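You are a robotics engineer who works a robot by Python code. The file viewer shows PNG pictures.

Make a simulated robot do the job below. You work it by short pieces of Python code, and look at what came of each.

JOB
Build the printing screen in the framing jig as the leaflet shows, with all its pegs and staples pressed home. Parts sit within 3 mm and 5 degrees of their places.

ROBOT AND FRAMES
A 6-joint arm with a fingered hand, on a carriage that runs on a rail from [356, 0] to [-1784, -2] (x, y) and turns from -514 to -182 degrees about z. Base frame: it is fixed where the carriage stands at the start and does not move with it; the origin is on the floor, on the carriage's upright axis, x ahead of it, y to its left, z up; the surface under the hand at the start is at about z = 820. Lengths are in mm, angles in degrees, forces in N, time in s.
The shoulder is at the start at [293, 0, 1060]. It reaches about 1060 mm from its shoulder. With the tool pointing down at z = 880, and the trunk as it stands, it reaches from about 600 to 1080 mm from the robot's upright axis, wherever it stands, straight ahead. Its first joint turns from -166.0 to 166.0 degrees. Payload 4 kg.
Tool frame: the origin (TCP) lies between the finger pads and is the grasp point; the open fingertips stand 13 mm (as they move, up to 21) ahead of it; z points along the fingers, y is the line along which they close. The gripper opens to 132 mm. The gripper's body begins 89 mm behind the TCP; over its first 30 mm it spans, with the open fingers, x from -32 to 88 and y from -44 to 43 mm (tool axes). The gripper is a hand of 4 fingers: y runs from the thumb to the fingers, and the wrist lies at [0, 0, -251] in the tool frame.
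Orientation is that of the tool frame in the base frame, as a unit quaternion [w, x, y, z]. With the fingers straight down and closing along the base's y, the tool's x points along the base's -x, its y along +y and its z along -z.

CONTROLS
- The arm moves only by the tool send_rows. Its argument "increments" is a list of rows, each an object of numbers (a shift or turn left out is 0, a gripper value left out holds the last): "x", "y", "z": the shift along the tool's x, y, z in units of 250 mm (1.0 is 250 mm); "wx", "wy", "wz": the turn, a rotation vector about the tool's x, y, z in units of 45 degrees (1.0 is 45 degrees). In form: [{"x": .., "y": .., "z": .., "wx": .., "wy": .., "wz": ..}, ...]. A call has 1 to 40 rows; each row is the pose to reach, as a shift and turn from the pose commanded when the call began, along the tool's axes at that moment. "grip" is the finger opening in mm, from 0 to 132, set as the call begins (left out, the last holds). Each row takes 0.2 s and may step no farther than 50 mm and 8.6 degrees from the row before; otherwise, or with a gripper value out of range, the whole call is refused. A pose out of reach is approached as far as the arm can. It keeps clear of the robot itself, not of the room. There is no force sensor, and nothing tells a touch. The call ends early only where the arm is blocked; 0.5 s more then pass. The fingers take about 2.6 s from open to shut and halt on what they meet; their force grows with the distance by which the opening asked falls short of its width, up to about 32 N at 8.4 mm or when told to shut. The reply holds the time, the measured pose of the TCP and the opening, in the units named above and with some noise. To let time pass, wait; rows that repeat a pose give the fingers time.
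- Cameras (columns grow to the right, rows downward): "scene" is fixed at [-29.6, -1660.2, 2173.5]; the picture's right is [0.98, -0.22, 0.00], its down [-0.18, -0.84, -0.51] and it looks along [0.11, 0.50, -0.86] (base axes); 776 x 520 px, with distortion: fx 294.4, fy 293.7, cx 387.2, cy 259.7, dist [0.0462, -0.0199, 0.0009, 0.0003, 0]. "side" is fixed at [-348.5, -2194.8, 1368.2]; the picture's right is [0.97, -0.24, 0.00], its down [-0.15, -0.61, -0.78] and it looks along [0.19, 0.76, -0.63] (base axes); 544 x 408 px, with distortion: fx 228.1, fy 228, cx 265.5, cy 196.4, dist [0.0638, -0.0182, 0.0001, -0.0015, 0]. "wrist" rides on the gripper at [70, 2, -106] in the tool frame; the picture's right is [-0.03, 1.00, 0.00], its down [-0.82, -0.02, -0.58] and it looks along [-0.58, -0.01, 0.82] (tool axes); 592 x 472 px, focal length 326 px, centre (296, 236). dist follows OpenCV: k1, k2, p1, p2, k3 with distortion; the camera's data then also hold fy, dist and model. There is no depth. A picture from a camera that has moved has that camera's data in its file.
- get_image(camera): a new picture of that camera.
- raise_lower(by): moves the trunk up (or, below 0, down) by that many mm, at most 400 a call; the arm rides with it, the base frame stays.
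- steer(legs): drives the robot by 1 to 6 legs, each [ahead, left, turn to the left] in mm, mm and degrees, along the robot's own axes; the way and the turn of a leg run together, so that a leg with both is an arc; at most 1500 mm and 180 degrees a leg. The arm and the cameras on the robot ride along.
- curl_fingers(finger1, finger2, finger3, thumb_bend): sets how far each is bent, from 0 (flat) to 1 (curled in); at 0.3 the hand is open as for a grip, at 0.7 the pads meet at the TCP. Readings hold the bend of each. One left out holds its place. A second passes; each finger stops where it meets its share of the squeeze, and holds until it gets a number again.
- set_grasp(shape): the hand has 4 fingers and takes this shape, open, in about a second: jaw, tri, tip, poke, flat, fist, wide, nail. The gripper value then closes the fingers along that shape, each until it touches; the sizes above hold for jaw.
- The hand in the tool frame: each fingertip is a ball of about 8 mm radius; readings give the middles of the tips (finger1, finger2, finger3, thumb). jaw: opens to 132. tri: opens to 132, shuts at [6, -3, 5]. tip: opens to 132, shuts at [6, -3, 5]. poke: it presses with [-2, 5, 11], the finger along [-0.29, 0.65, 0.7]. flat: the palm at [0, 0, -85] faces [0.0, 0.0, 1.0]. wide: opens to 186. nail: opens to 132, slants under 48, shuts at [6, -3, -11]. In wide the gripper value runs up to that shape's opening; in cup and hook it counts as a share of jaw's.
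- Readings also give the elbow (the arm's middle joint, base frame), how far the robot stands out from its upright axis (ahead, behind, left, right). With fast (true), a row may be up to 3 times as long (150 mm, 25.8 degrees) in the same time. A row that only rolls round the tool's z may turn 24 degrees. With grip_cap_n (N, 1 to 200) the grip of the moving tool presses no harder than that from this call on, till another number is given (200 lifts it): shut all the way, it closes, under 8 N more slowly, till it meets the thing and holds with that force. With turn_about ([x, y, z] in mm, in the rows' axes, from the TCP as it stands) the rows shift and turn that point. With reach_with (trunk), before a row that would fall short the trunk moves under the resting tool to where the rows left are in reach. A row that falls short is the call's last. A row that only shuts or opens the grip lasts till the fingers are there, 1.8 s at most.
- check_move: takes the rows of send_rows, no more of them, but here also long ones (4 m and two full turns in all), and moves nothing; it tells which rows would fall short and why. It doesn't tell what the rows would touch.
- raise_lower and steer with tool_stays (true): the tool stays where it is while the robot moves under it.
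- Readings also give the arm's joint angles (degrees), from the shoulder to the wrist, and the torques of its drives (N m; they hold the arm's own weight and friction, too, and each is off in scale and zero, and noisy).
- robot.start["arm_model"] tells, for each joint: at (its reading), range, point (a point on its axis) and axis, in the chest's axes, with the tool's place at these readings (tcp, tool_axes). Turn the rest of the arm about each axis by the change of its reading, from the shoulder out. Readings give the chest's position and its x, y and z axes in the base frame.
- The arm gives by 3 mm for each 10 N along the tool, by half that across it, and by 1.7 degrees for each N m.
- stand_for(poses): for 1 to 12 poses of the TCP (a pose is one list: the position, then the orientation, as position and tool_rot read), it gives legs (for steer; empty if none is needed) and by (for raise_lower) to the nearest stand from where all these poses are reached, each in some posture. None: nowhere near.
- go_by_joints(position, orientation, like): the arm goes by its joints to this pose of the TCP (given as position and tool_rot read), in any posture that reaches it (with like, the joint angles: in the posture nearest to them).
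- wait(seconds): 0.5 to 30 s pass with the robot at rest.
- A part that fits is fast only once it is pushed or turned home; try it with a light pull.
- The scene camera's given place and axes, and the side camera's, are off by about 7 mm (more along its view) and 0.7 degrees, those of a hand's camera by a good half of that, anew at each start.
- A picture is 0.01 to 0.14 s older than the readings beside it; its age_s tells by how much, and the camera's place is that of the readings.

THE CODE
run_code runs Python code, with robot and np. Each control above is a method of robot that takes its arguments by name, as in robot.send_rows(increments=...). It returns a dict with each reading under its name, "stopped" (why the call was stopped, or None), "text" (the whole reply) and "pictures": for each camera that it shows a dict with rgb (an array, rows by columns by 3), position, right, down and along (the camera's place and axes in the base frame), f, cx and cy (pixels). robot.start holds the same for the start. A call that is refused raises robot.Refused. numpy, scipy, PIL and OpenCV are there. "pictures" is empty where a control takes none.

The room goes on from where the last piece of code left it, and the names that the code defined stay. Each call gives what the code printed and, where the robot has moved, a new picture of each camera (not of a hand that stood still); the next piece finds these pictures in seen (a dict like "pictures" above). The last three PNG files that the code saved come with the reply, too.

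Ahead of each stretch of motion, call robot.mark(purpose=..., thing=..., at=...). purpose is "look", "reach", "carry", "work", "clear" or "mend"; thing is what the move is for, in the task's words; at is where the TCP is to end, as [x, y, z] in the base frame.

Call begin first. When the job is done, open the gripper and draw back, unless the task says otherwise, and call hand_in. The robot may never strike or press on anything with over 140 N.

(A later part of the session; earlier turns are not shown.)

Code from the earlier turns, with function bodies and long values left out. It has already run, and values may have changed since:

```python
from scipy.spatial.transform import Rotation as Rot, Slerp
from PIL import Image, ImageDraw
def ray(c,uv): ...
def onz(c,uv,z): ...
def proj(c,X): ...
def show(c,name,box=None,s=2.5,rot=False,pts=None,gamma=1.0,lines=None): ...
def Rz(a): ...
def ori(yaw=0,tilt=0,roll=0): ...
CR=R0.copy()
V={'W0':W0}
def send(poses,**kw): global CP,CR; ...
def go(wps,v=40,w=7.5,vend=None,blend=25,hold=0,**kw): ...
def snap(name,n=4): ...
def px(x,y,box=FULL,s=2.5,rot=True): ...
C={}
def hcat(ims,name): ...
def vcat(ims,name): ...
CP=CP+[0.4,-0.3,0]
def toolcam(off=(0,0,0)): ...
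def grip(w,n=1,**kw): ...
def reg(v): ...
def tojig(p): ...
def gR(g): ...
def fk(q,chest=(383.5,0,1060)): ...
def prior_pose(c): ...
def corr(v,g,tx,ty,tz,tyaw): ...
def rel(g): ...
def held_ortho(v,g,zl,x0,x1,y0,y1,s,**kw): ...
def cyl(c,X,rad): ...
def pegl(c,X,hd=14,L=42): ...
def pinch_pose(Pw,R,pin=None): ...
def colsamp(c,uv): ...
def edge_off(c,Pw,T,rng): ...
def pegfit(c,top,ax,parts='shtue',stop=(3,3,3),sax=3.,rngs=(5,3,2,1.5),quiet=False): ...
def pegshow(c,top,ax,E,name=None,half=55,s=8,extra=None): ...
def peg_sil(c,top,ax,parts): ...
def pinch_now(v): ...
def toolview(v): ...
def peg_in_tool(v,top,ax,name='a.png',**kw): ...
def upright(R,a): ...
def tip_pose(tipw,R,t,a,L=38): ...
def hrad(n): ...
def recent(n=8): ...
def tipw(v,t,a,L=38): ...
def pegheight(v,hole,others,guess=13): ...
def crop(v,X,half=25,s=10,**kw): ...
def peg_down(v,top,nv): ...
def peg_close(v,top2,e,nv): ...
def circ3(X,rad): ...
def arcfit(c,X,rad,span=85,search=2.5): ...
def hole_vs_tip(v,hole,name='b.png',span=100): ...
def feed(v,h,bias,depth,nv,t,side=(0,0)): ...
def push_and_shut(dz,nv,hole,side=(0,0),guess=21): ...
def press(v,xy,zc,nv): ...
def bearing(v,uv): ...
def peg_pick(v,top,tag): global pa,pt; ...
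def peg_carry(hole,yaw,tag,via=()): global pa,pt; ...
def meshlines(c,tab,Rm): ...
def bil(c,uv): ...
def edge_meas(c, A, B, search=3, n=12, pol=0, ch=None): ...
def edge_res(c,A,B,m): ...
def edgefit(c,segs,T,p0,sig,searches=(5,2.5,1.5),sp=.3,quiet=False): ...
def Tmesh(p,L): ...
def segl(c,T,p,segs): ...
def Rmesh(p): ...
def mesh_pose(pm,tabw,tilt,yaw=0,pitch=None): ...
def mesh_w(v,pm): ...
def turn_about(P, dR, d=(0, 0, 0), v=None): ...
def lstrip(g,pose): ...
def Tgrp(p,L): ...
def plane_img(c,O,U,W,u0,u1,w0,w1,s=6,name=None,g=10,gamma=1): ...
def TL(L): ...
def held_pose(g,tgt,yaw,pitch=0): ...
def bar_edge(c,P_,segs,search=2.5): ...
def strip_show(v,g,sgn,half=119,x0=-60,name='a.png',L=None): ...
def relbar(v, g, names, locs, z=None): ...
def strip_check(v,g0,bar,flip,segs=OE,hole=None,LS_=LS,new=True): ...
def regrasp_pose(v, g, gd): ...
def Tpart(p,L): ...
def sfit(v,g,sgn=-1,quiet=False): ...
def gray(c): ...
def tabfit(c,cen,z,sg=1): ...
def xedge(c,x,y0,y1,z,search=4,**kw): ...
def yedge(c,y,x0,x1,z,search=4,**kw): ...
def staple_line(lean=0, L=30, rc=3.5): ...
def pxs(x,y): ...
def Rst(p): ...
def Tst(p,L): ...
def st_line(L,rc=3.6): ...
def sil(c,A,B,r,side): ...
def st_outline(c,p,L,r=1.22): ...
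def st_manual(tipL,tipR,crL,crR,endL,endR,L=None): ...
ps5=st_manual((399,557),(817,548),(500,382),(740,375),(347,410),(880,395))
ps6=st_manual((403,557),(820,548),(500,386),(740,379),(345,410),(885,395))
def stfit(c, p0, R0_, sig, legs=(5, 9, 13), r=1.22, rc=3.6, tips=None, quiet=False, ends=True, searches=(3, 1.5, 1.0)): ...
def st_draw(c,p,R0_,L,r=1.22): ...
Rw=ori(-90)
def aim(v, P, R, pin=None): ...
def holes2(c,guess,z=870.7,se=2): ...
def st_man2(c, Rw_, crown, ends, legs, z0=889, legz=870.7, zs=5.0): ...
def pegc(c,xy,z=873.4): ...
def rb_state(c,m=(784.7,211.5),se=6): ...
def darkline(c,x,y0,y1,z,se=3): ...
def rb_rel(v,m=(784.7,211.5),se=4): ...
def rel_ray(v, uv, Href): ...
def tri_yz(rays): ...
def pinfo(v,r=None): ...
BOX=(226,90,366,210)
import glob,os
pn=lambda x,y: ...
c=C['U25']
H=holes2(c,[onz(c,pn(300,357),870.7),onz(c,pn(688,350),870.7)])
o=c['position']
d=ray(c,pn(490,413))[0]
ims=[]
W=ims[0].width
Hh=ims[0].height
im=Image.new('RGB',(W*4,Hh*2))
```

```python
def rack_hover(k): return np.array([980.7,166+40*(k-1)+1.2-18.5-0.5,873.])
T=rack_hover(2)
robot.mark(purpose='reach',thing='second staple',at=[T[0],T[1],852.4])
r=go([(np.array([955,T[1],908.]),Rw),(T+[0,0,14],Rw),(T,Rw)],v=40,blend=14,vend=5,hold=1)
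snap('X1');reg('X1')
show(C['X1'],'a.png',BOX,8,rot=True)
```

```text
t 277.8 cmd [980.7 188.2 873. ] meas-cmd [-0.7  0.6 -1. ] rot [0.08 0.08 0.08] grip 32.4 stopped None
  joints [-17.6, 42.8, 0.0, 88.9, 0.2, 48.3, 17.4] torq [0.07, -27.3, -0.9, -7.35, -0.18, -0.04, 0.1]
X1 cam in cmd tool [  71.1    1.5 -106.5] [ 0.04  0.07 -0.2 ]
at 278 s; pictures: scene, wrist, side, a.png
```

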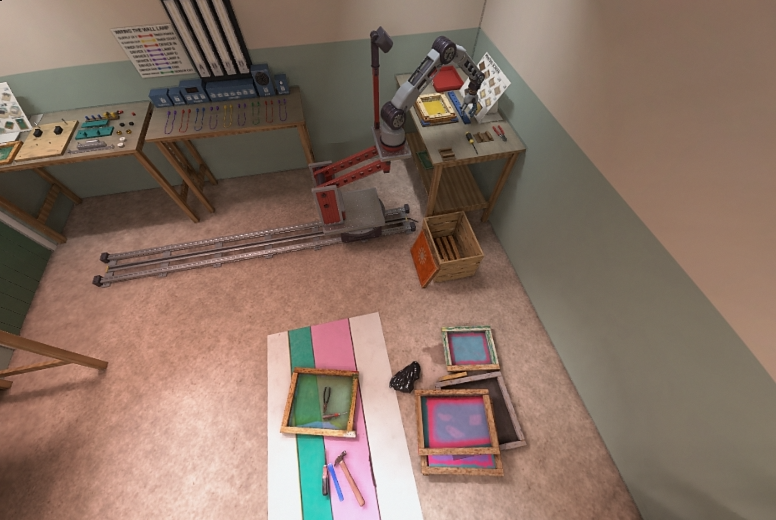

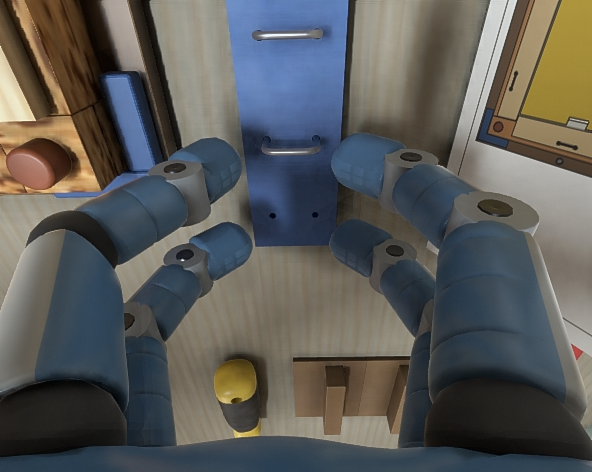

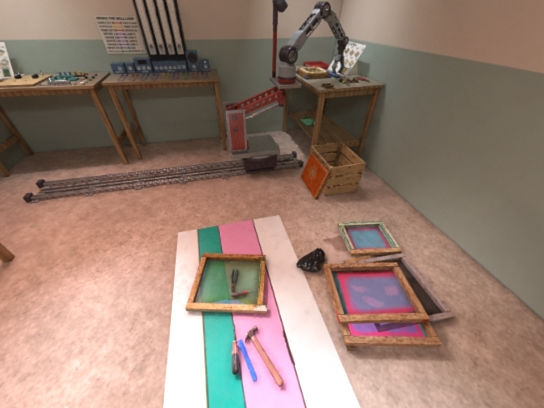

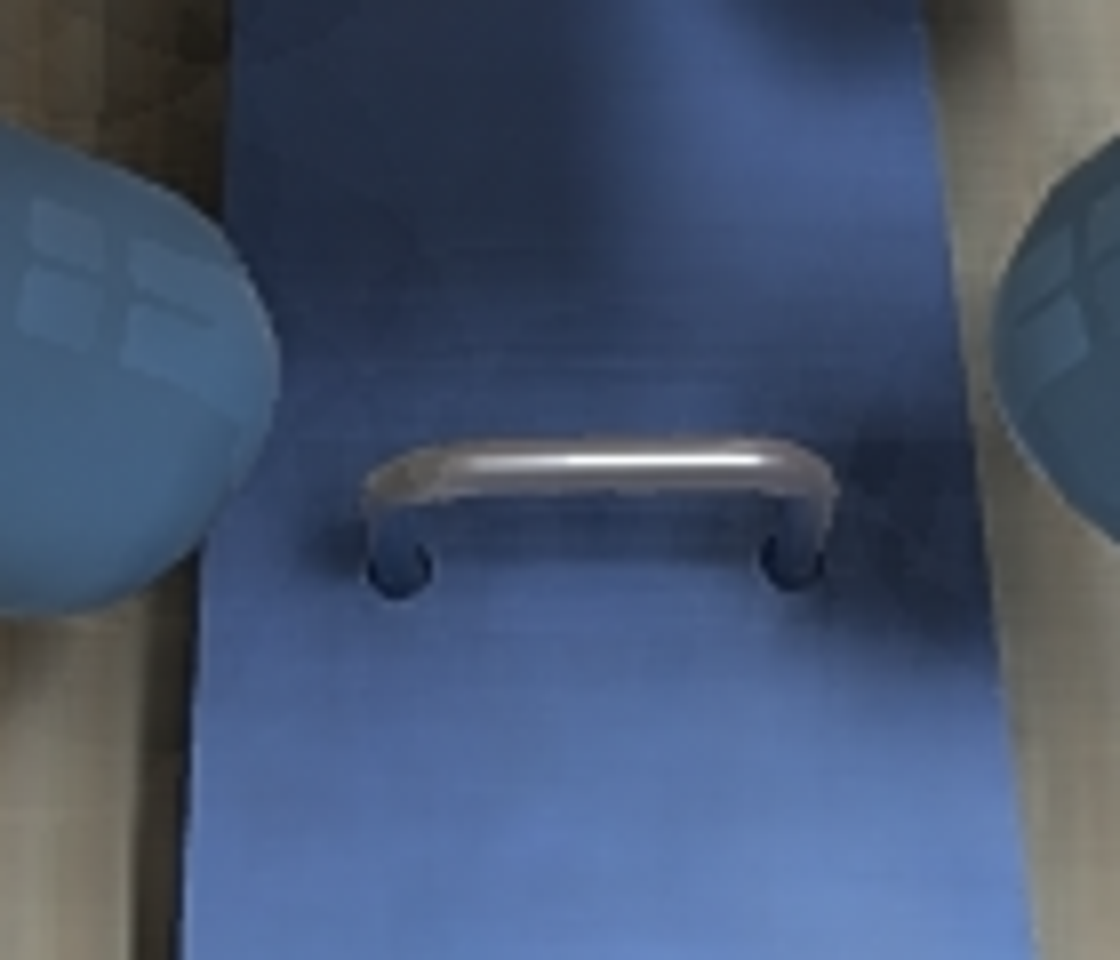

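```python
def rack_meas(v,h1,h2,cr1,cr2,e1,e2):
    c=C[v]; H=np.array([onz(c,pxs(*h),834.75) for h in (h1,h2)])
    K=np.array([onz(c,pxs(*u),853.3) for u in (cr1,cr2)]); E=np.array([onz(c,pxs(*u),849.7) for u in (e1,e2)])
    yaw=np.degrees(np.arctan2(K[0,1]-K[1,1],K[0,0]-K[1,0])); yawh=np.degrees(np.arctan2(H[0,1]-H[1,1],H[0,0]-H[1,0]))
    print('holes',H[:,:2].ravel(),'sep %.2f'%np.linalg.norm(H[0]-H[1]),'mid',H.mean(0)[:2],'crown y %.2f'%K[:,1].mean(),'x %.2f w %.2f'%(E[:,0].mean(),abs(E[0,0]-E[1,0])),'yaw %.1f %.1f'%(yaw,yawh))
    P=np.array([E[:,0].mean(),K[:,1].mean()*.72+.28*H[:,1].mean(),847.3]); print('legs at pinch height',P,'in tool',c['tR'].T@(P-c['tp']),'tool yaw %.2f'%np.degrees(np.arctan2(c['tR'][1,1],c['tR'][0,1])))
    return P
P=rack_meas('X1',(399,569),(792,560),(480,468),(720,463),(363,495),(838,492))
print(C['X1']['tp'])
# the first pick, for comparison
show(C['U3'],'a.png',BOX,8,rot=True)
show(C['U2'],'b.png',BOX,8,rot=True)
```

```text
holes [992.49 206.36 970.33 206.35] sep 22.16 mid [981.41 206.36] crown y 207.66 x 981.39 w 24.41 yaw -0.1 0.0
legs at pinch height [981.39 207.3  847.3 ] in tool [17.53  1.21 25.36] tool yaw 0.12
[980.24 189.71 872.62]
at 278 s; pictures: a.png, b.png
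```

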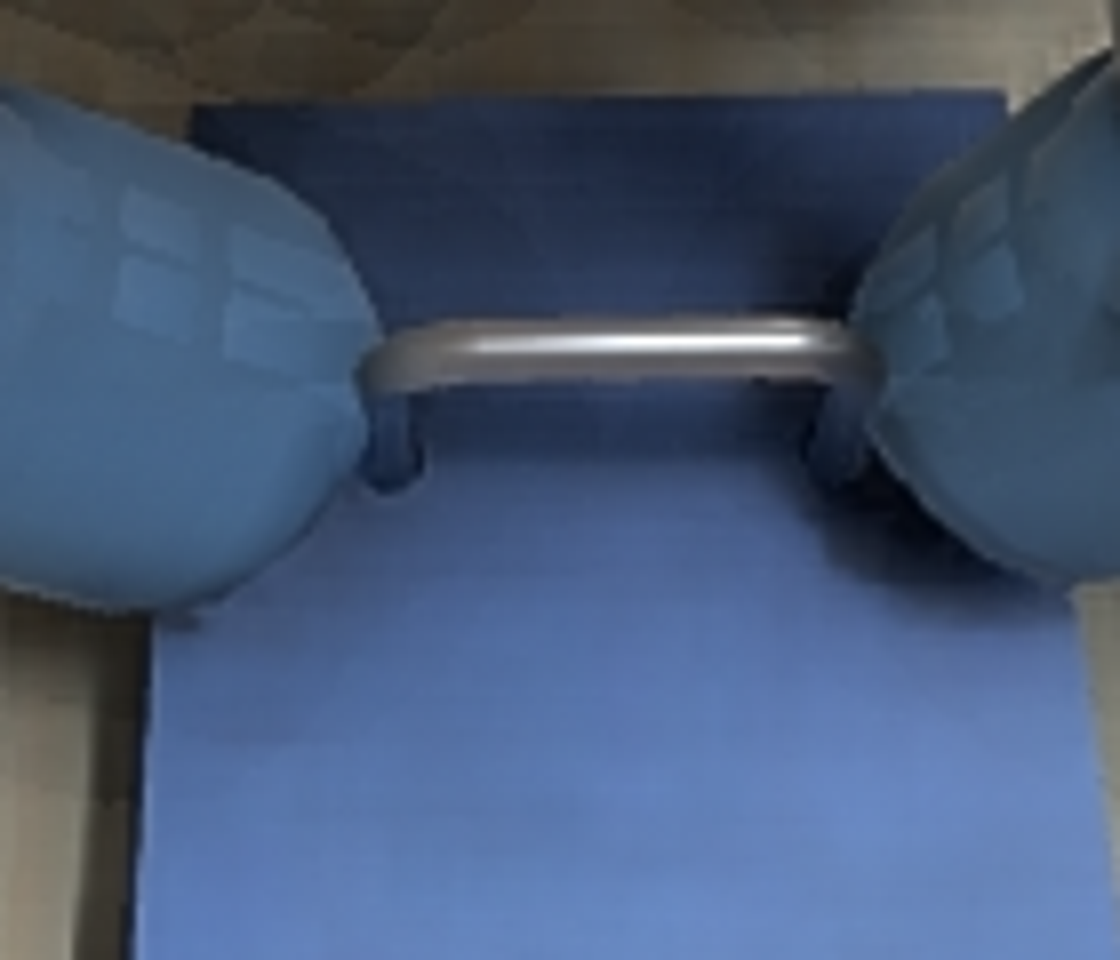

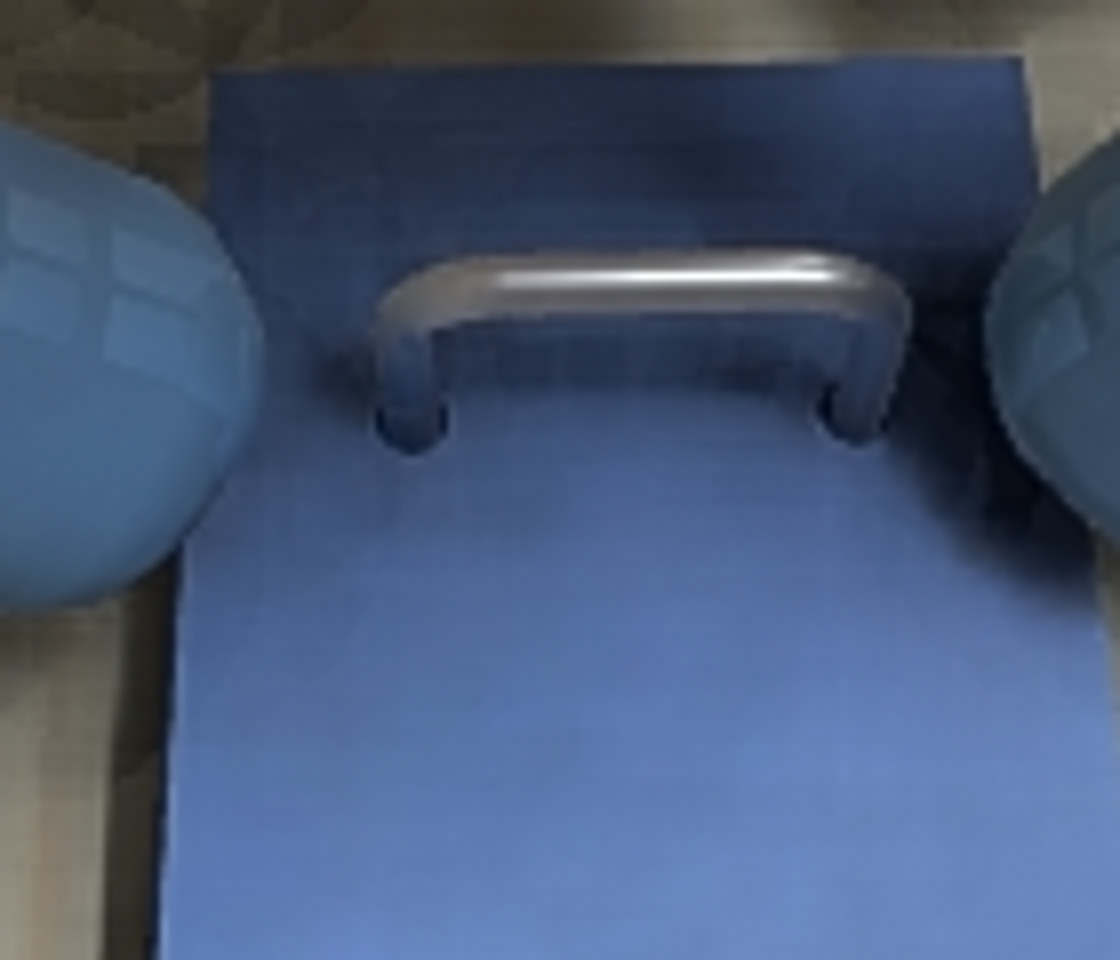

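```python
rack_meas('U2',(411,423),(853,413),(500,287),(800,281),(376,320),(910,315))
rack_meas('U3',(389,462),(838,453),(480,350),(780,345),(358,385),(885,380))
print(ps5,ps6)
for k in ['U3','U4','U5','U6','U7']:
    print(k,V[k]['r']['fingertips'])
```

```text
holes [991.74 165.95 969.65 165.92] sep 22.09 mid [980.69 165.93] crown y 167.21 x 980.68 w 24.03 yaw -0.0 0.1
legs at pinch height [980.68 166.85 847.3 ] in tool [17.32 -0.45  4.54] tool yaw 0.03
holes [991.39 166.2  969.07 166.22] sep 22.32 mid [980.23 166.21] crown y 168.38 x 980.28 w 23.46 yaw -0.2 -0.0
legs at pinch height [980.28 167.77 847.3 ] in tool [19.8   0.62  5.04] tool yaw 0.09
[20.76  0.94  1.62  0.09 -3.05  0.3  26.41] [21.35  0.94  0.65  0.2  -4.28  0.66 27.61]
U3 [[18.5, 19.5, 5.1], [-17.8, 14.3, 3.9], [-17.7, -13.6, 4.6], [17.8, -17.8, 5.0]]
U4 [[18.1, 20.0, 5.6], [-17.7, 16.4, 5.0], [-18.1, -16.2, 5.1], [17.8, -17.8, 5.0]]
U5 [[18.0, 18.8, 5.0], [-18.3, 14.7, 5.3], [-18.0, -13.8, 4.2], [17.8, -17.8, 5.0]]
U6 [[18.3, 19.3, 6.5], [-18.3, 15.8, 5.1], [-17.8, -15.8, 4.5], [18.1, -17.9, 6.0]]
U7 [[18.3, 19.3, 6.5], [-17.9, 18.4, 5.8], [-17.7, -17.7, 5.1], [18.7, -18.6, 5.4]]
at 278 s; pictures: none, as the robot has not moved
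```

```python
SP2=np.array([18.0,0.5,4.6])
T,R_=aim('X1',P,Rw,SP2); T=T+[0,-0.3,0.3]; print(T)
r=go([(T,R_)],v=8,vend=3,hold=1)
snap('X2');reg('X2')
show(C['X2'],'a.png',BOX,8,rot=True)
```

```text
[981.39 187.47 852.54]
t 278.6 cmd [981.39 187.47 852.54] meas-cmd [ 0.01  1.43 -1.94] rot [0.08 0.08 0.08] grip 32.4 stopped None
  joints [-17.6, 44.6, 0.0, 89.1, 0.2, 46.3, 17.3] torq [-0.13, -28.46, -1.37, -7.53, -0.18, -0.06, 0.05]
X2 cam in cmd tool [  72.13    1.41 -105.26] [ 0.09  0.13 -0.08]
at 279 s; pictures: scene, wrist, side, a.png
```

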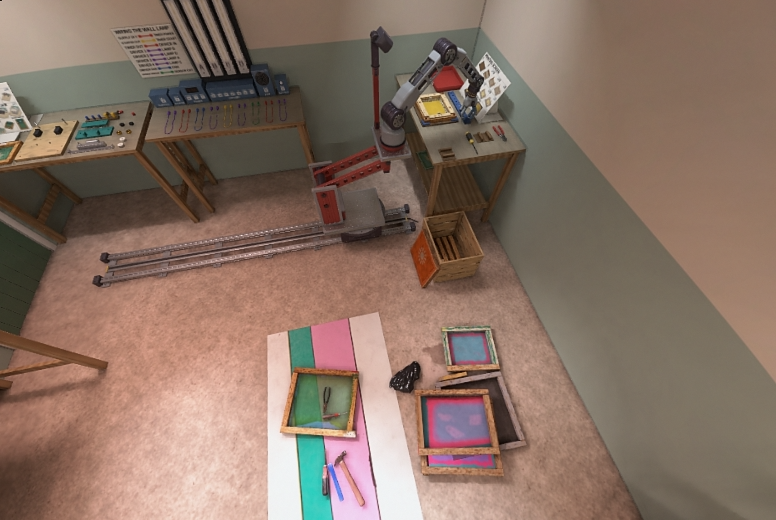

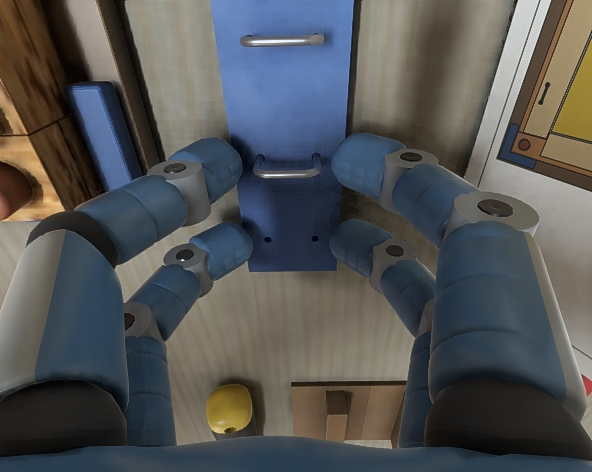

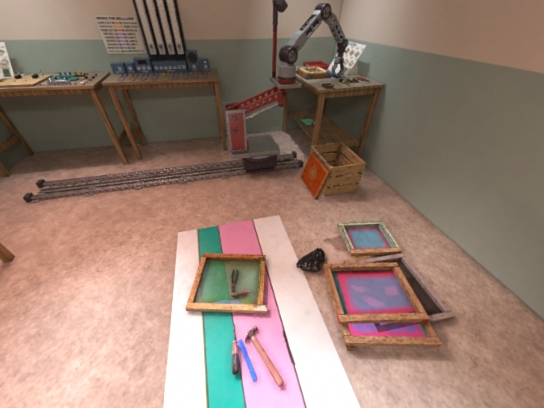

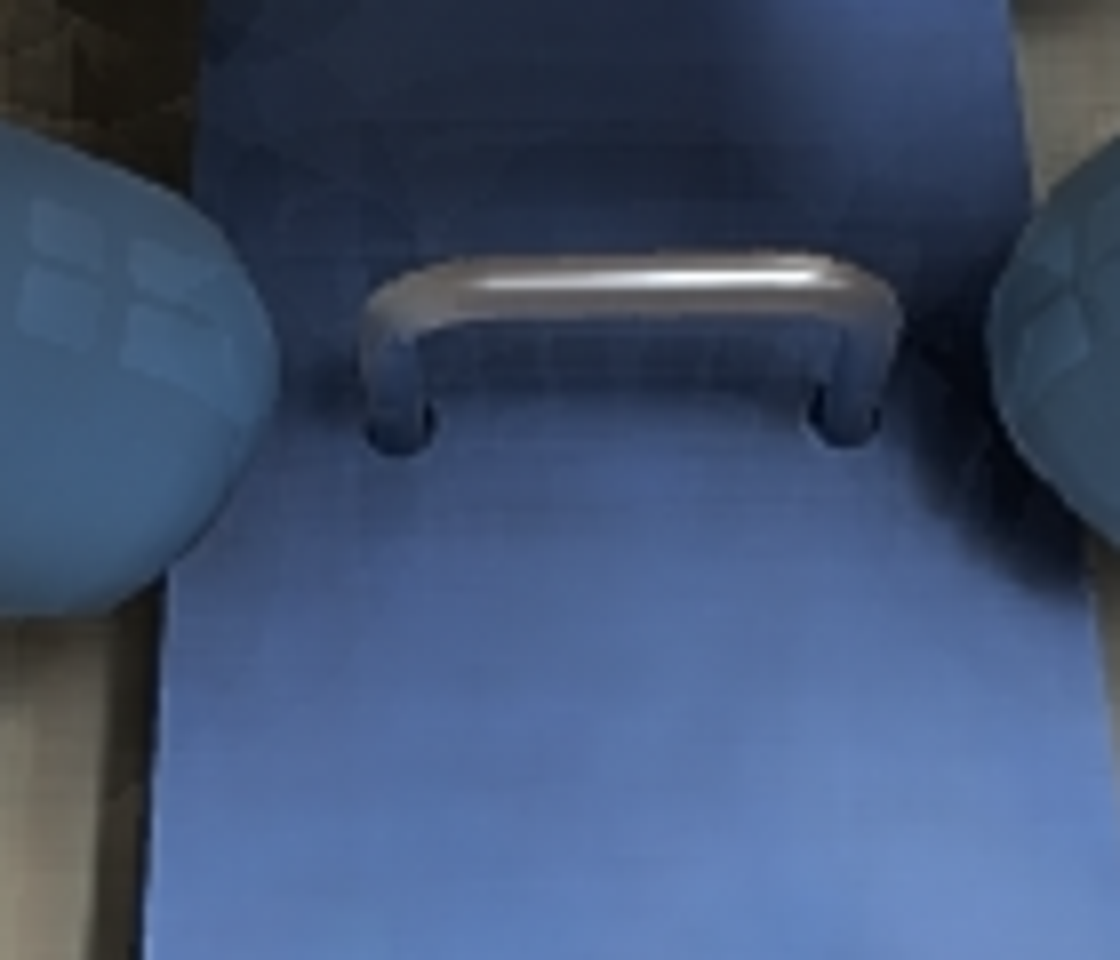

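```python
rack_meas('X2',(399,423),(843,414),(490,290),(790,284),(360,330),(902,320))
r=send([(CP+[0,-0.3,0],CR)]*3,grip=20,grip_cap_n=5); print(r['fingertips'])
r=grip(20,1,grip_cap_n=12)
snap('X3');reg('X3')
show(C['X3'],'a.png',BOX,8,rot=True)
```

```text
holes [992.41 206.53 970.32 206.56] sep 22.09 mid [981.37 206.55] crown y 207.99 x 981.28 w 24.24 yaw -0.1 -0.1
legs at pinch height [981.28 207.59 847.3 ] in tool [17.64  0.11  4.06] tool yaw 0.11
t 280.1 cmd [981.39 187.17 852.54] meas-cmd [-0.09  1.73 -1.44] rot [0.08 0.08 0.08] grip 19.9 stopped None
  joints [-17.6, 44.6, 0.0, 89.1, 0.2, 46.3, 17.3] torq [0.41, -27.5, -1.41, -7.47, -0.13, 0.02, 0.04]
[[18.2, 18.4, 5.7], [-18.2, 13.9, 3.5], [-18.4, -15.6, 5.0], [17.6, -19.7, 5.0]]
t 280.8 cmd [981.39 187.17 852.54] meas-cmd [-0.09  1.73 -1.44] rot [0.08 0.08 0.08] grip 20.7 stopped None
  joints [-17.6, 44.6, 0.0, 89.1, 0.2, 46.3, 17.3] torq [0.05, -27.41, -1.38, -7.94, -0.14, 0.03, 0.03]
  tips [[19.0, 18.1, 4.8], [-18.2, 13.9, 3.5], [-17.5, -14.7, 3.9], [17.6, -19.7, 5.0]] [0.64, 0.67, 0.66, 0.63]
X3 cam in cmd tool [  72.43    1.31 -105.76] [ 0.05  0.14 -0.09]
at 281 s; pictures: scene, wrist, side, a.png
```

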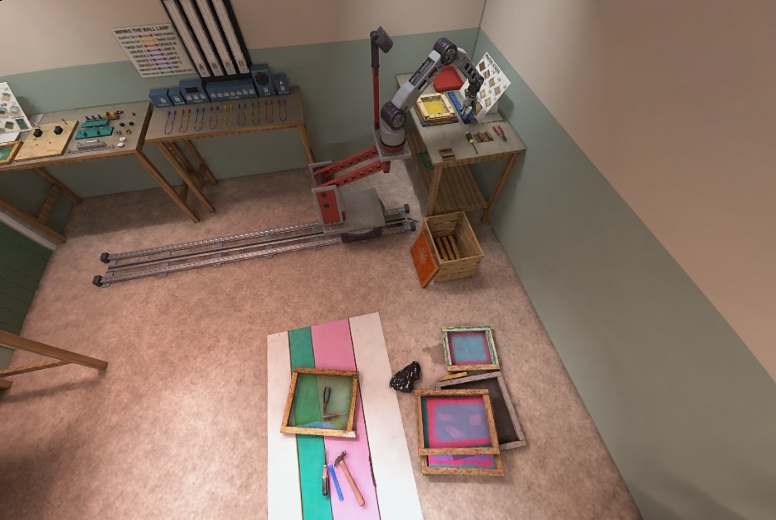

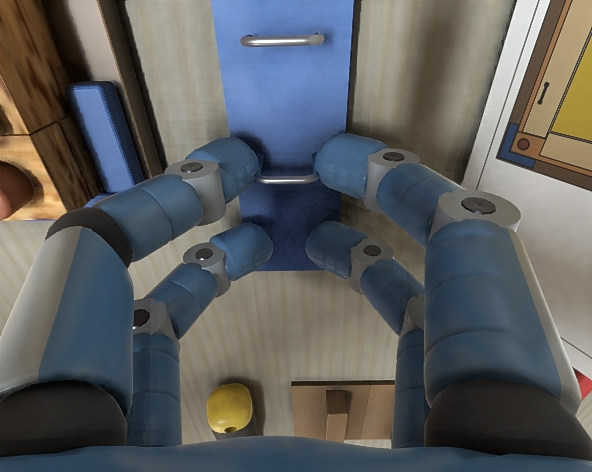

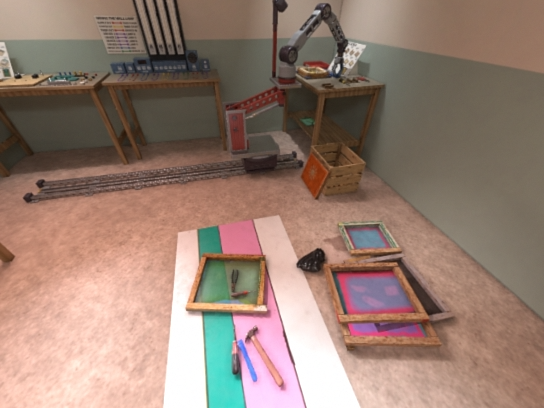

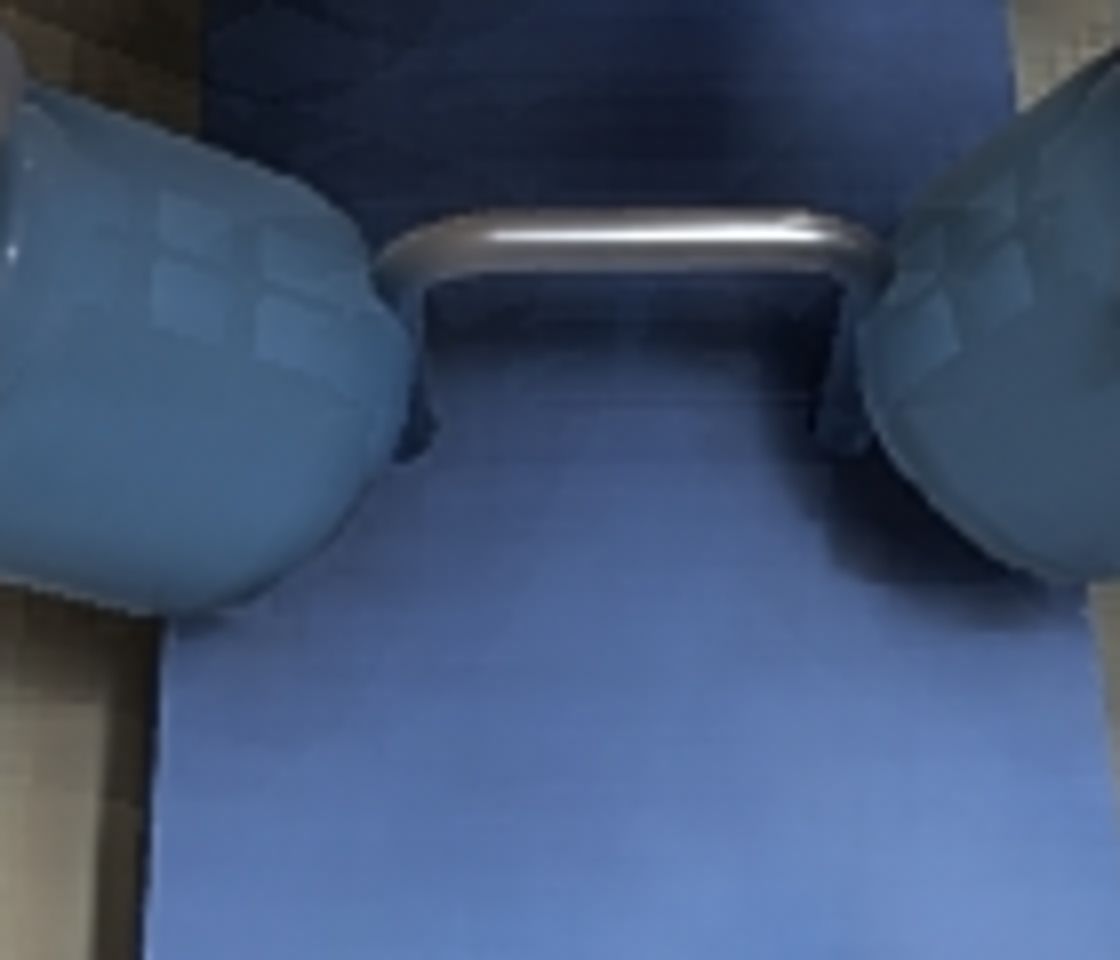

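```python
robot.mark(purpose='carry',thing='second staple',at=[908.5,280.5,906])
r=go([(CP+[0,0,9],CR)],v=4,vend=4,hold=0)
snap('X4');reg('X4'); print(r['fingertips'])
show(C['X4'],'a.png',BOX,8,rot=True)
```

```text
t 281.9 cmd [981.39 187.17 861.54] meas-cmd [ 0.11  0.23 -1.24] rot [0.08 0.08 0.08] grip 21.2 stopped None
  joints [-17.5, 43.7, 0.0, 89.2, 0.2, 47.1, 17.2] torq [0.06, -26.74, -1.13, -7.93, -0.11, 0.01, -0.02]
X4 cam in cmd tool [  70.43    0.61 -105.56] [ 0.15  0.15 -0.09]
[[19.0, 18.1, 4.8], [-17.9, 14.8, 4.2], [-17.4, -17.1, 5.3], [17.6, -19.7, 5.0]]
at 282 s; pictures: scene, wrist, side, a.png
```

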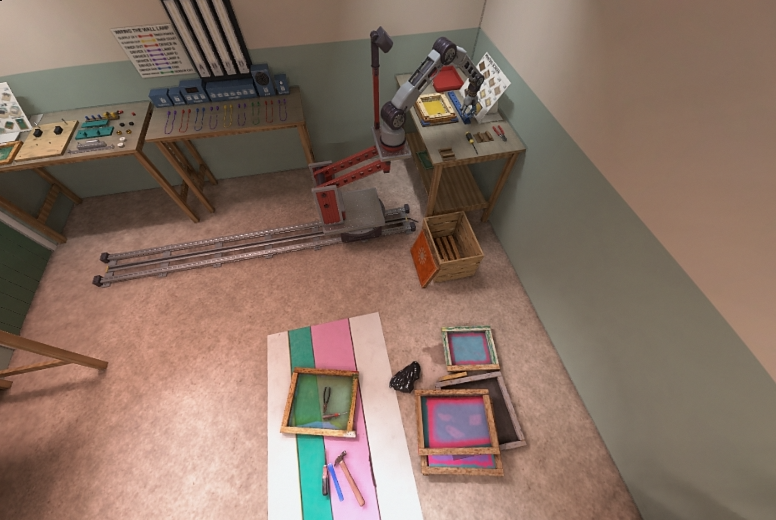

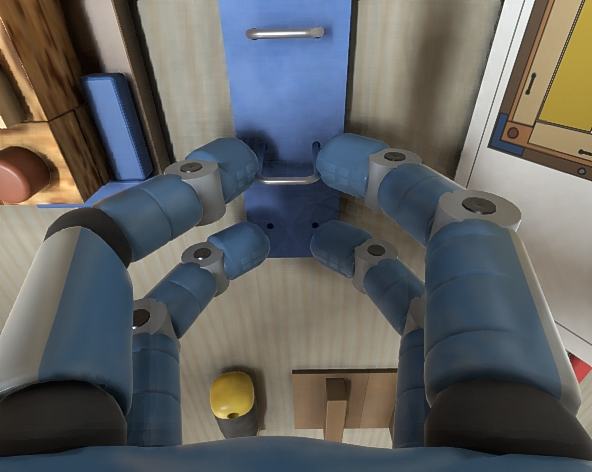

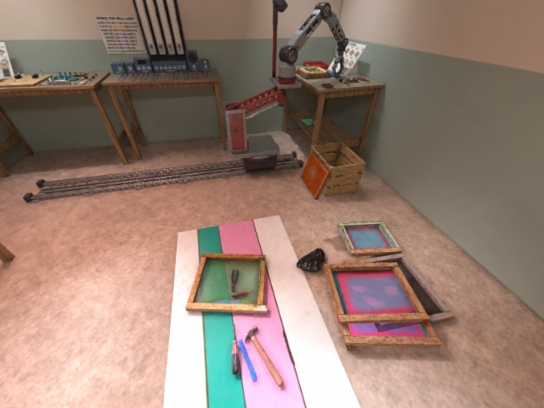

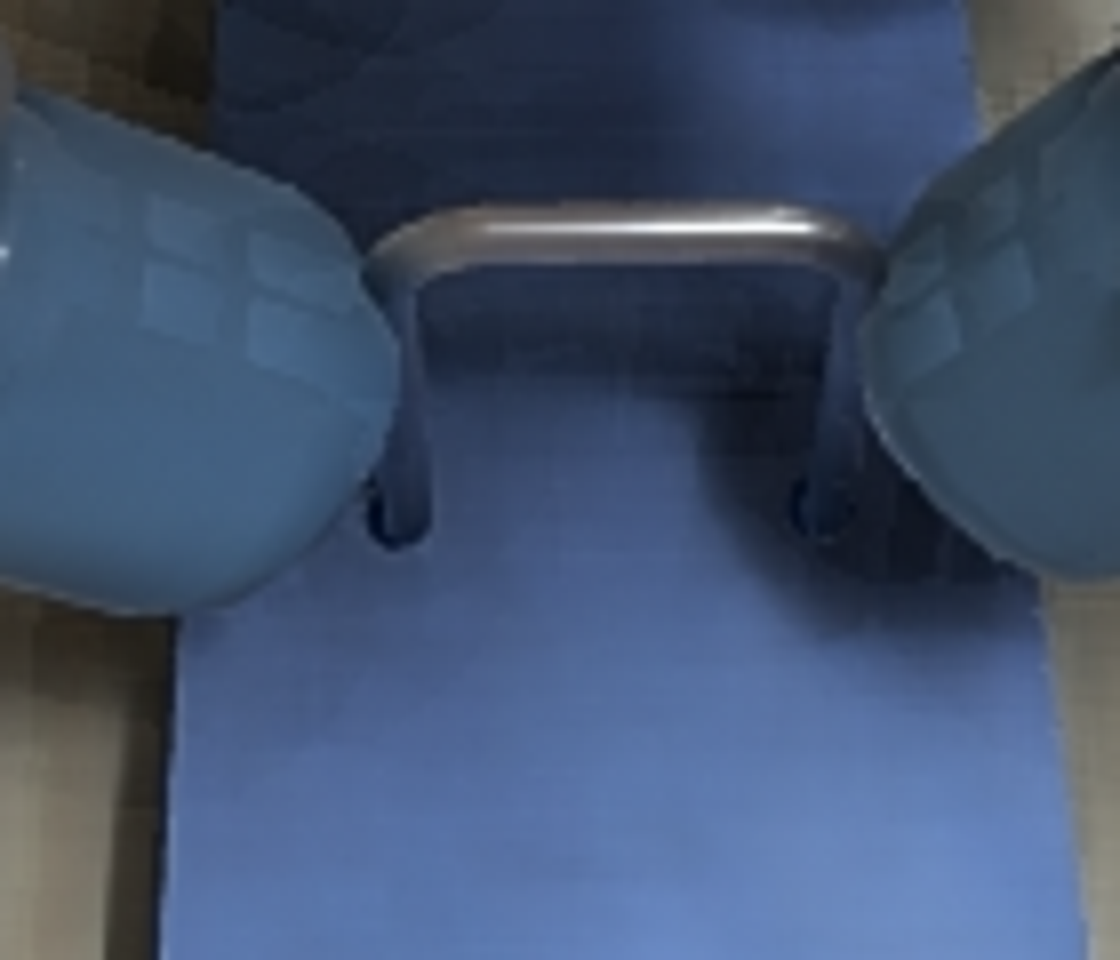

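```python
R00=ori(0)
T=np.array([907.0,280.0,908.])
r=go([(np.array([981.4,187.4,897.]),Rw),(np.array([972,200,916.]),ori(-76)),(np.array([911,276,916.]),ori(-2)),(T,R00)],v=22,w=7.5,blend=10,vend=4,hold=1)
snap('X5');reg('X5'); print(r['fingertips'])
show(C['X5'],'a.png',BOX,8,rot=True)
```

```text
t 285.6 cmd [907. 280. 908.] meas-cmd [-0.6  1.7 -0.5] rot [ 0.23  0.23 -0.23] grip 21.2 stopped None
  joints [-28.2, 36.4, 0.0, 94.9, 0.4, 48.8, -61.8] torq [0.36, -25.08, -1.27, -8.02, -0.07, 0.06, 0.04]
X5 cam in cmd tool [  70.9    4.  -107. ] [-0.22  0.31  0.24]
[[18.0, 17.5, 5.5], [-17.8, 15.2, 3.9], [-18.2, -15.7, 4.7], [17.7, -17.9, 4.7]]
at 286 s; pictures: scene, wrist, side, a.png
```

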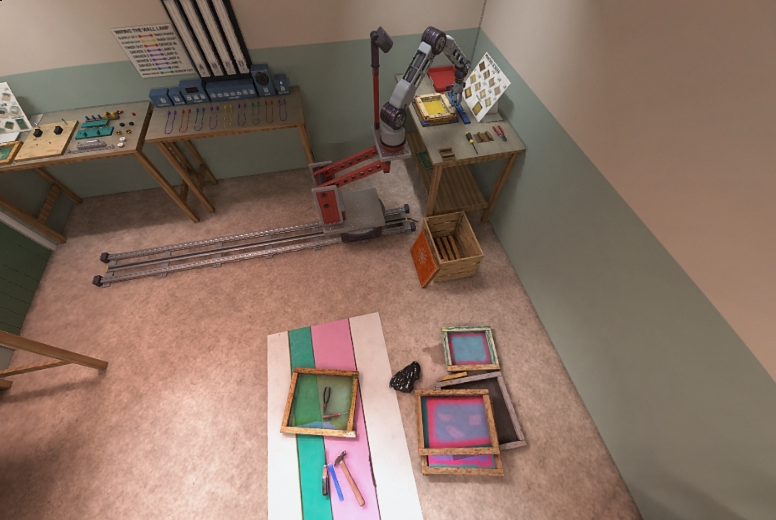

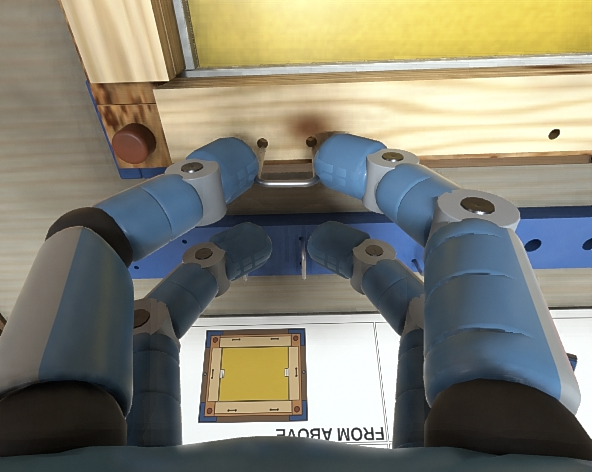

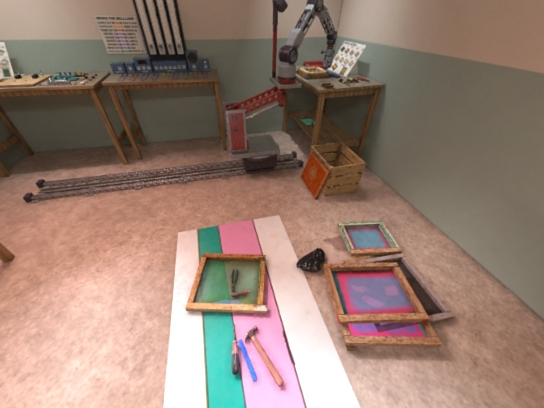

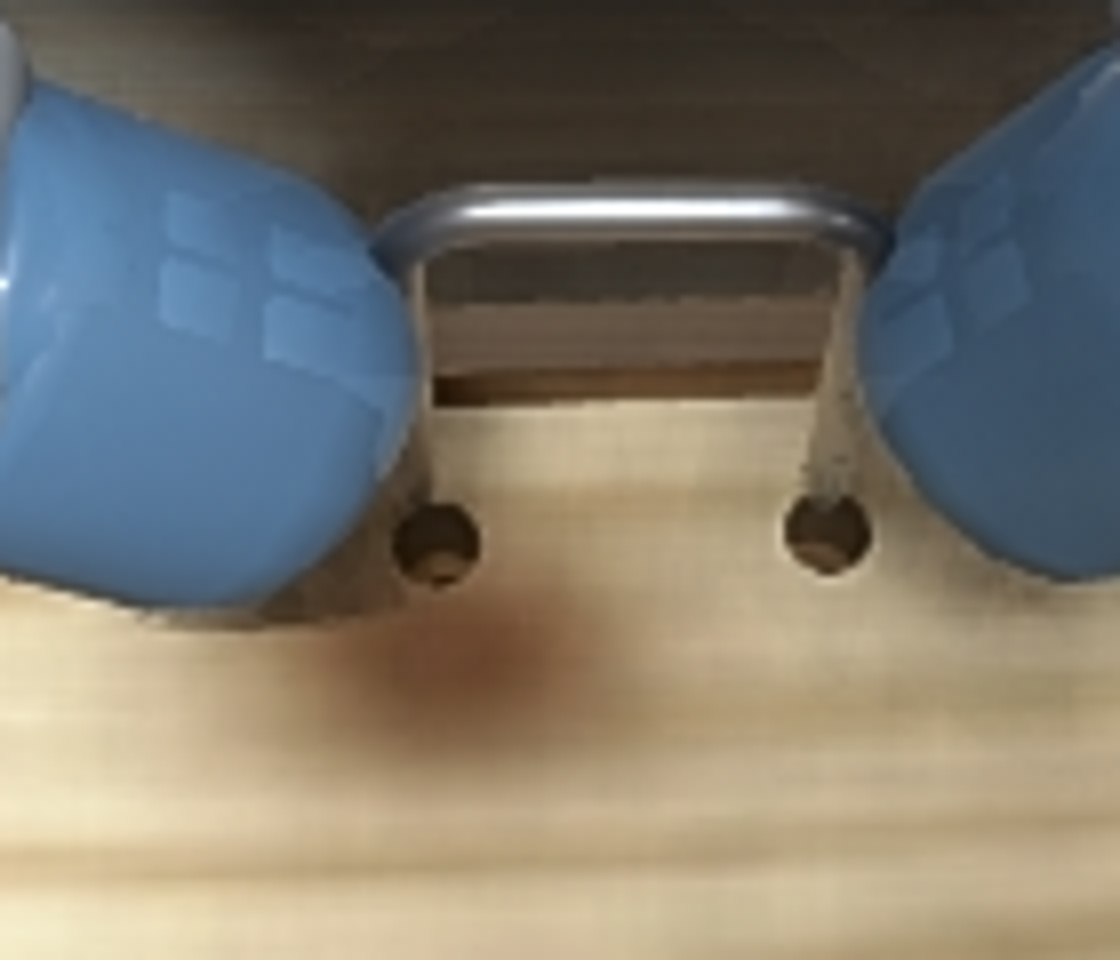

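```python
def zoomd(v,name,x0,y0,x1,y1,k=2,lo=2,hi=98):
    # enlarge a part of the 8x turned picture, stretch contrast, grid in the 8x picture's coordinates
    im=show(C[v],name,BOX,8,rot=True).crop((x0,y0,x1,y1)); a=np.array(im).astype(float)
    l,h=np.percentile(a,lo),np.percentile(a,hi); a=np.clip((a-l)/(h-l),0,1)*255
    im=Image.fromarray(a.astype(np.uint8)).resize(((x1-x0)*k,(y1-y0)*k),Image.BICUBIC); d=ImageDraw.Draw(im)
    for x in range((x0//50+1)*50,x1,50):
        d.text(((x-x0)*k-8,0),str(x),fill=(0,255,255))
        for y in range((y0//50+1)*50,y1,50):
            u,w=(x-x0)*k,(y-y0)*k; d.line([u-2,w,u+2,w],fill=(0,255,255)); d.line([u,w-2,u,w+2],fill=(0,255,255))
    for y in range((y0//50+1)*50,y1,50): d.text((0,(y-y0)*k-5),str(y),fill=(0,255,255))
    im.save(name); return im
snap('X5',12);reg('X5')
zoomd('X5','a.png',330,160,930,620)
```

```text
X5 cam in cmd tool [  70.9    4.  -107. ] [-0.22  0.31  0.24]
at 286 s; pictures: a.png
```

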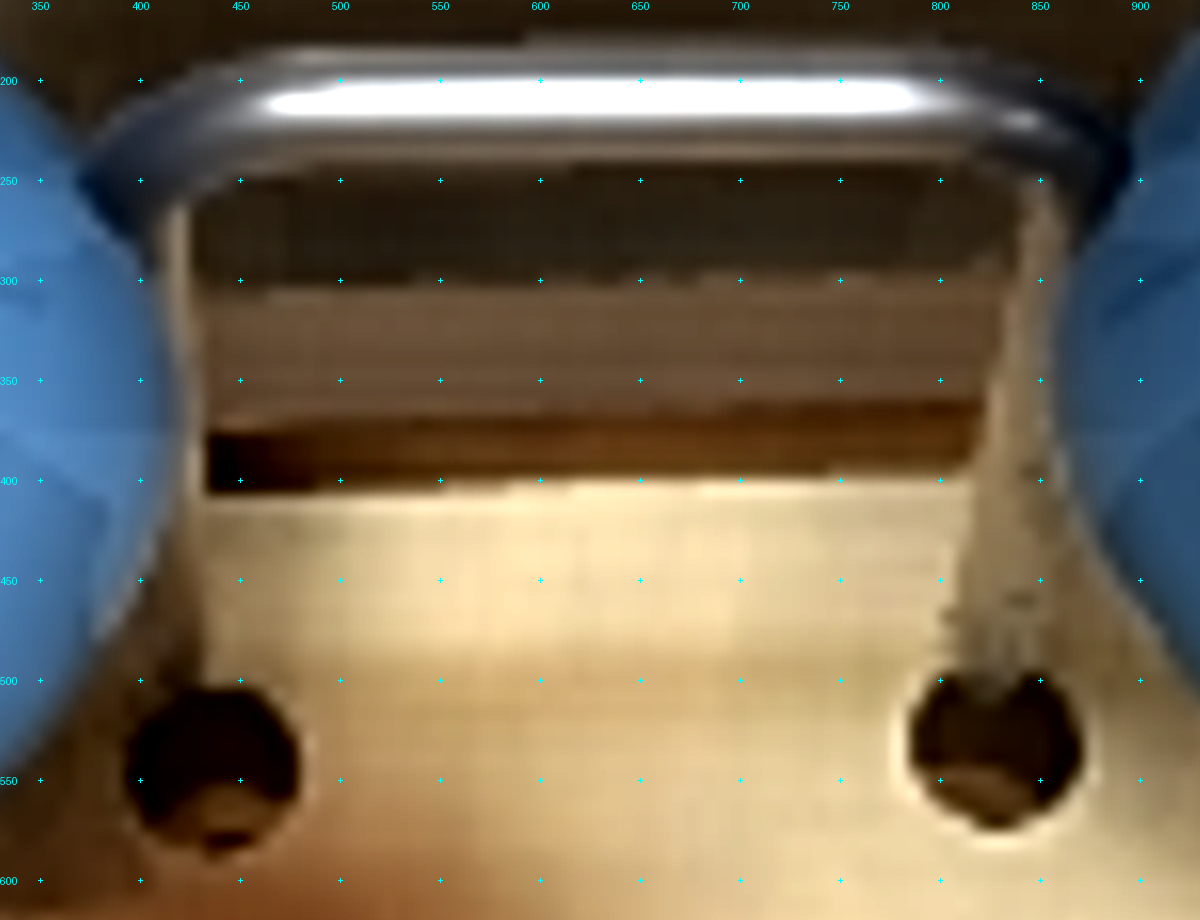

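```python
def site_meas(v,p,h1,h2,L=None):
    c=C[v]; L=p[6] if L is None else L
    H=holes2(c,[onz(c,pxs(*h1),870.7),onz(c,pxs(*h2),870.7)],se=1)
    W=lambda q: c['tp']+Tst(p,q)@c['tR'].T
    tips=W([(0,11,L),(0,-11,L)]); cr=W([(0,0,0)])[0]
    ax=(tips.mean(0)-cr); ax/=np.linalg.norm(ax)
    print('tips',tips.round(2).tolist(),'crown',cr,'axis',ax,'tips-holes',(tips-H).round(2).tolist(),'hole sep %.2f'%np.linalg.norm(H[0]-H[1]))
    return H,tips,cr,ax
pS=st_manual((414,496),(827,488),(520,213),(760,209),(368,255),(898,245))
H,tips,cr,ax=site_meas('X5',pS,(437,545),(828,533))
pS2=st_manual((414,496),(827,488),(520,213),(760,209),(368,255),(898,245),L=29)
site_meas('X5',pS2,(437,545),(828,533),29)
show(toolview('X5'),'a.png',BOX,8,rot=True,lines=st_outline(toolcam(),pS2,29))
```

```text
staple [13.89 -0.21 -0.91  0.1   4.79 -0.44 28.49] [ 0.1  0.  -0.1 -0.   0.  -0.1  0.2 -0.2  0.7  0.5 -0.3]
holes [array([890.74, 292.32]), array([890.76, 270.2 ])] [2.8 3.9]
tips [[889.9, 293.12, 880.84], [889.75, 271.13, 880.59]] crown [892.34 281.79 909.09] axis [-0.09  0.01 -1.  ] tips-holes [[-0.84, 0.8, 10.14], [-1.01, 0.92, 9.89]] hole sep 22.12
staple [13.96 -0.2  -1.04  0.13  4.3  -0.39 27.  ] [-0.2  0.   0.2 -0.   0.  -0.1  0.4 -0.4  0.6  0.  -0.3]
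holes [array([890.74, 292.32]), array([890.76, 270.2 ])] [2.8 3.9]
tips [[890.05, 293.11, 880.43], [889.9, 271.11, 880.2]] crown [892.28 281.79 909.22] axis [-0.08  0.01 -1.  ] tips-holes [[-0.69, 0.79, 9.73], [-0.86, 0.91, 9.5]] hole sep 22.12
at 286 s; pictures: a.png
```

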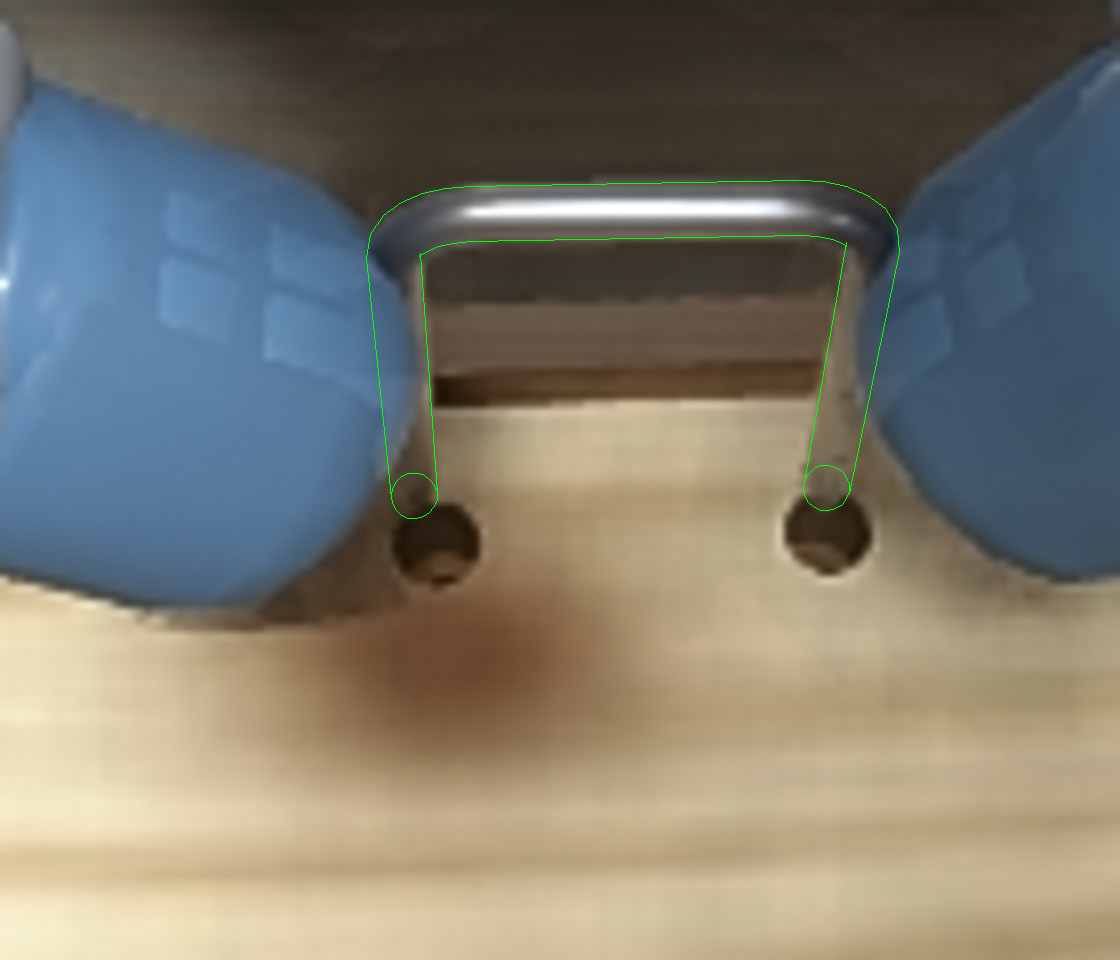

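```python
c=C['X5']
print('bar hole far edge',onz(c,pxs(443,574),861.65),'-> centre',onz(c,pxs(443,574),861.65)[:2]-[1.8,0]-H[0][:2])
H,tips,cr,ax=site_meas('X5',pS2,(437,545),(828,533),29)
def right_up(v,tips,ax,target,H=None,frac=1.):
    # turn the hand about the tips so that the legs point down and the tips' line follows the holes' line, and put the tips' middle at target
    rv=np.cross(ax,[0,0,-1.]); dR=Rot.from_rotvec(rv*frac).as_matrix()
    if H is not None:
        a=dR@(tips[0]-tips[1]); b=H[0]-H[1]; dR=Rz(np.degrees(np.arctan2(a[0]*b[1]-a[1]*b[0],a[:2]@b[:2])))@dR
    print('turn',np.degrees(Rot.from_matrix(dR).as_rotvec()))
    return turn_about(tips.mean(0),dR,np.array(target)-tips.mean(0),v)
T,R_=right_up('X5',tips,ax,H.mean(0)+[-0.6,-0.4,3.5],H); print(T)
r=go([(T,R_)],v=6,w=2,vend=3,hold=1)
snap('X6',8);reg('X6'); print(r['fingertips'])
zoomd('X6','a.png',330,140,930,600)
```

```text
bar hole far edge [892.13 292.34 861.65] -> centre [-0.42  0.02]
holes [array([890.74, 292.32]), array([890.76, 270.2 ])] [2.8 3.9]
tips [[890.05, 293.11, 880.43], [889.9, 271.11, 880.2]] crown [892.28 281.79 909.22] axis [-0.08  0.01 -1.  ] tips-holes [[-0.69, 0.79, 9.73], [-0.86, 0.91, 9.5]] hole sep 22.12
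turn [-0.62 -4.56  0.42]
[904.92 279.16 903.09]
t 286.9 cmd [904.92 279.16 903.09] meas-cmd [-0.12  1.24 -0.59] rot [0.16 0.2  0.04] grip 20.6 stopped None
  joints [-29.5, 35.0, 0.0, 98.7, -3.8, 42.8, -58.3] torq [0.4, -23.73, -1.27, -7.88, -0.16, 0.03, 0.02]
X6 cam in cmd tool [  68.35    4.87 -105.03] [-0.11  0.22 -0.14]
[[17.9, 18.0, 4.9], [-17.5, 16.2, 5.3], [-17.8, -16.9, 3.5], [17.7, -17.9, 4.7]]
at 287 s; pictures: scene, wrist, side, a.png
```

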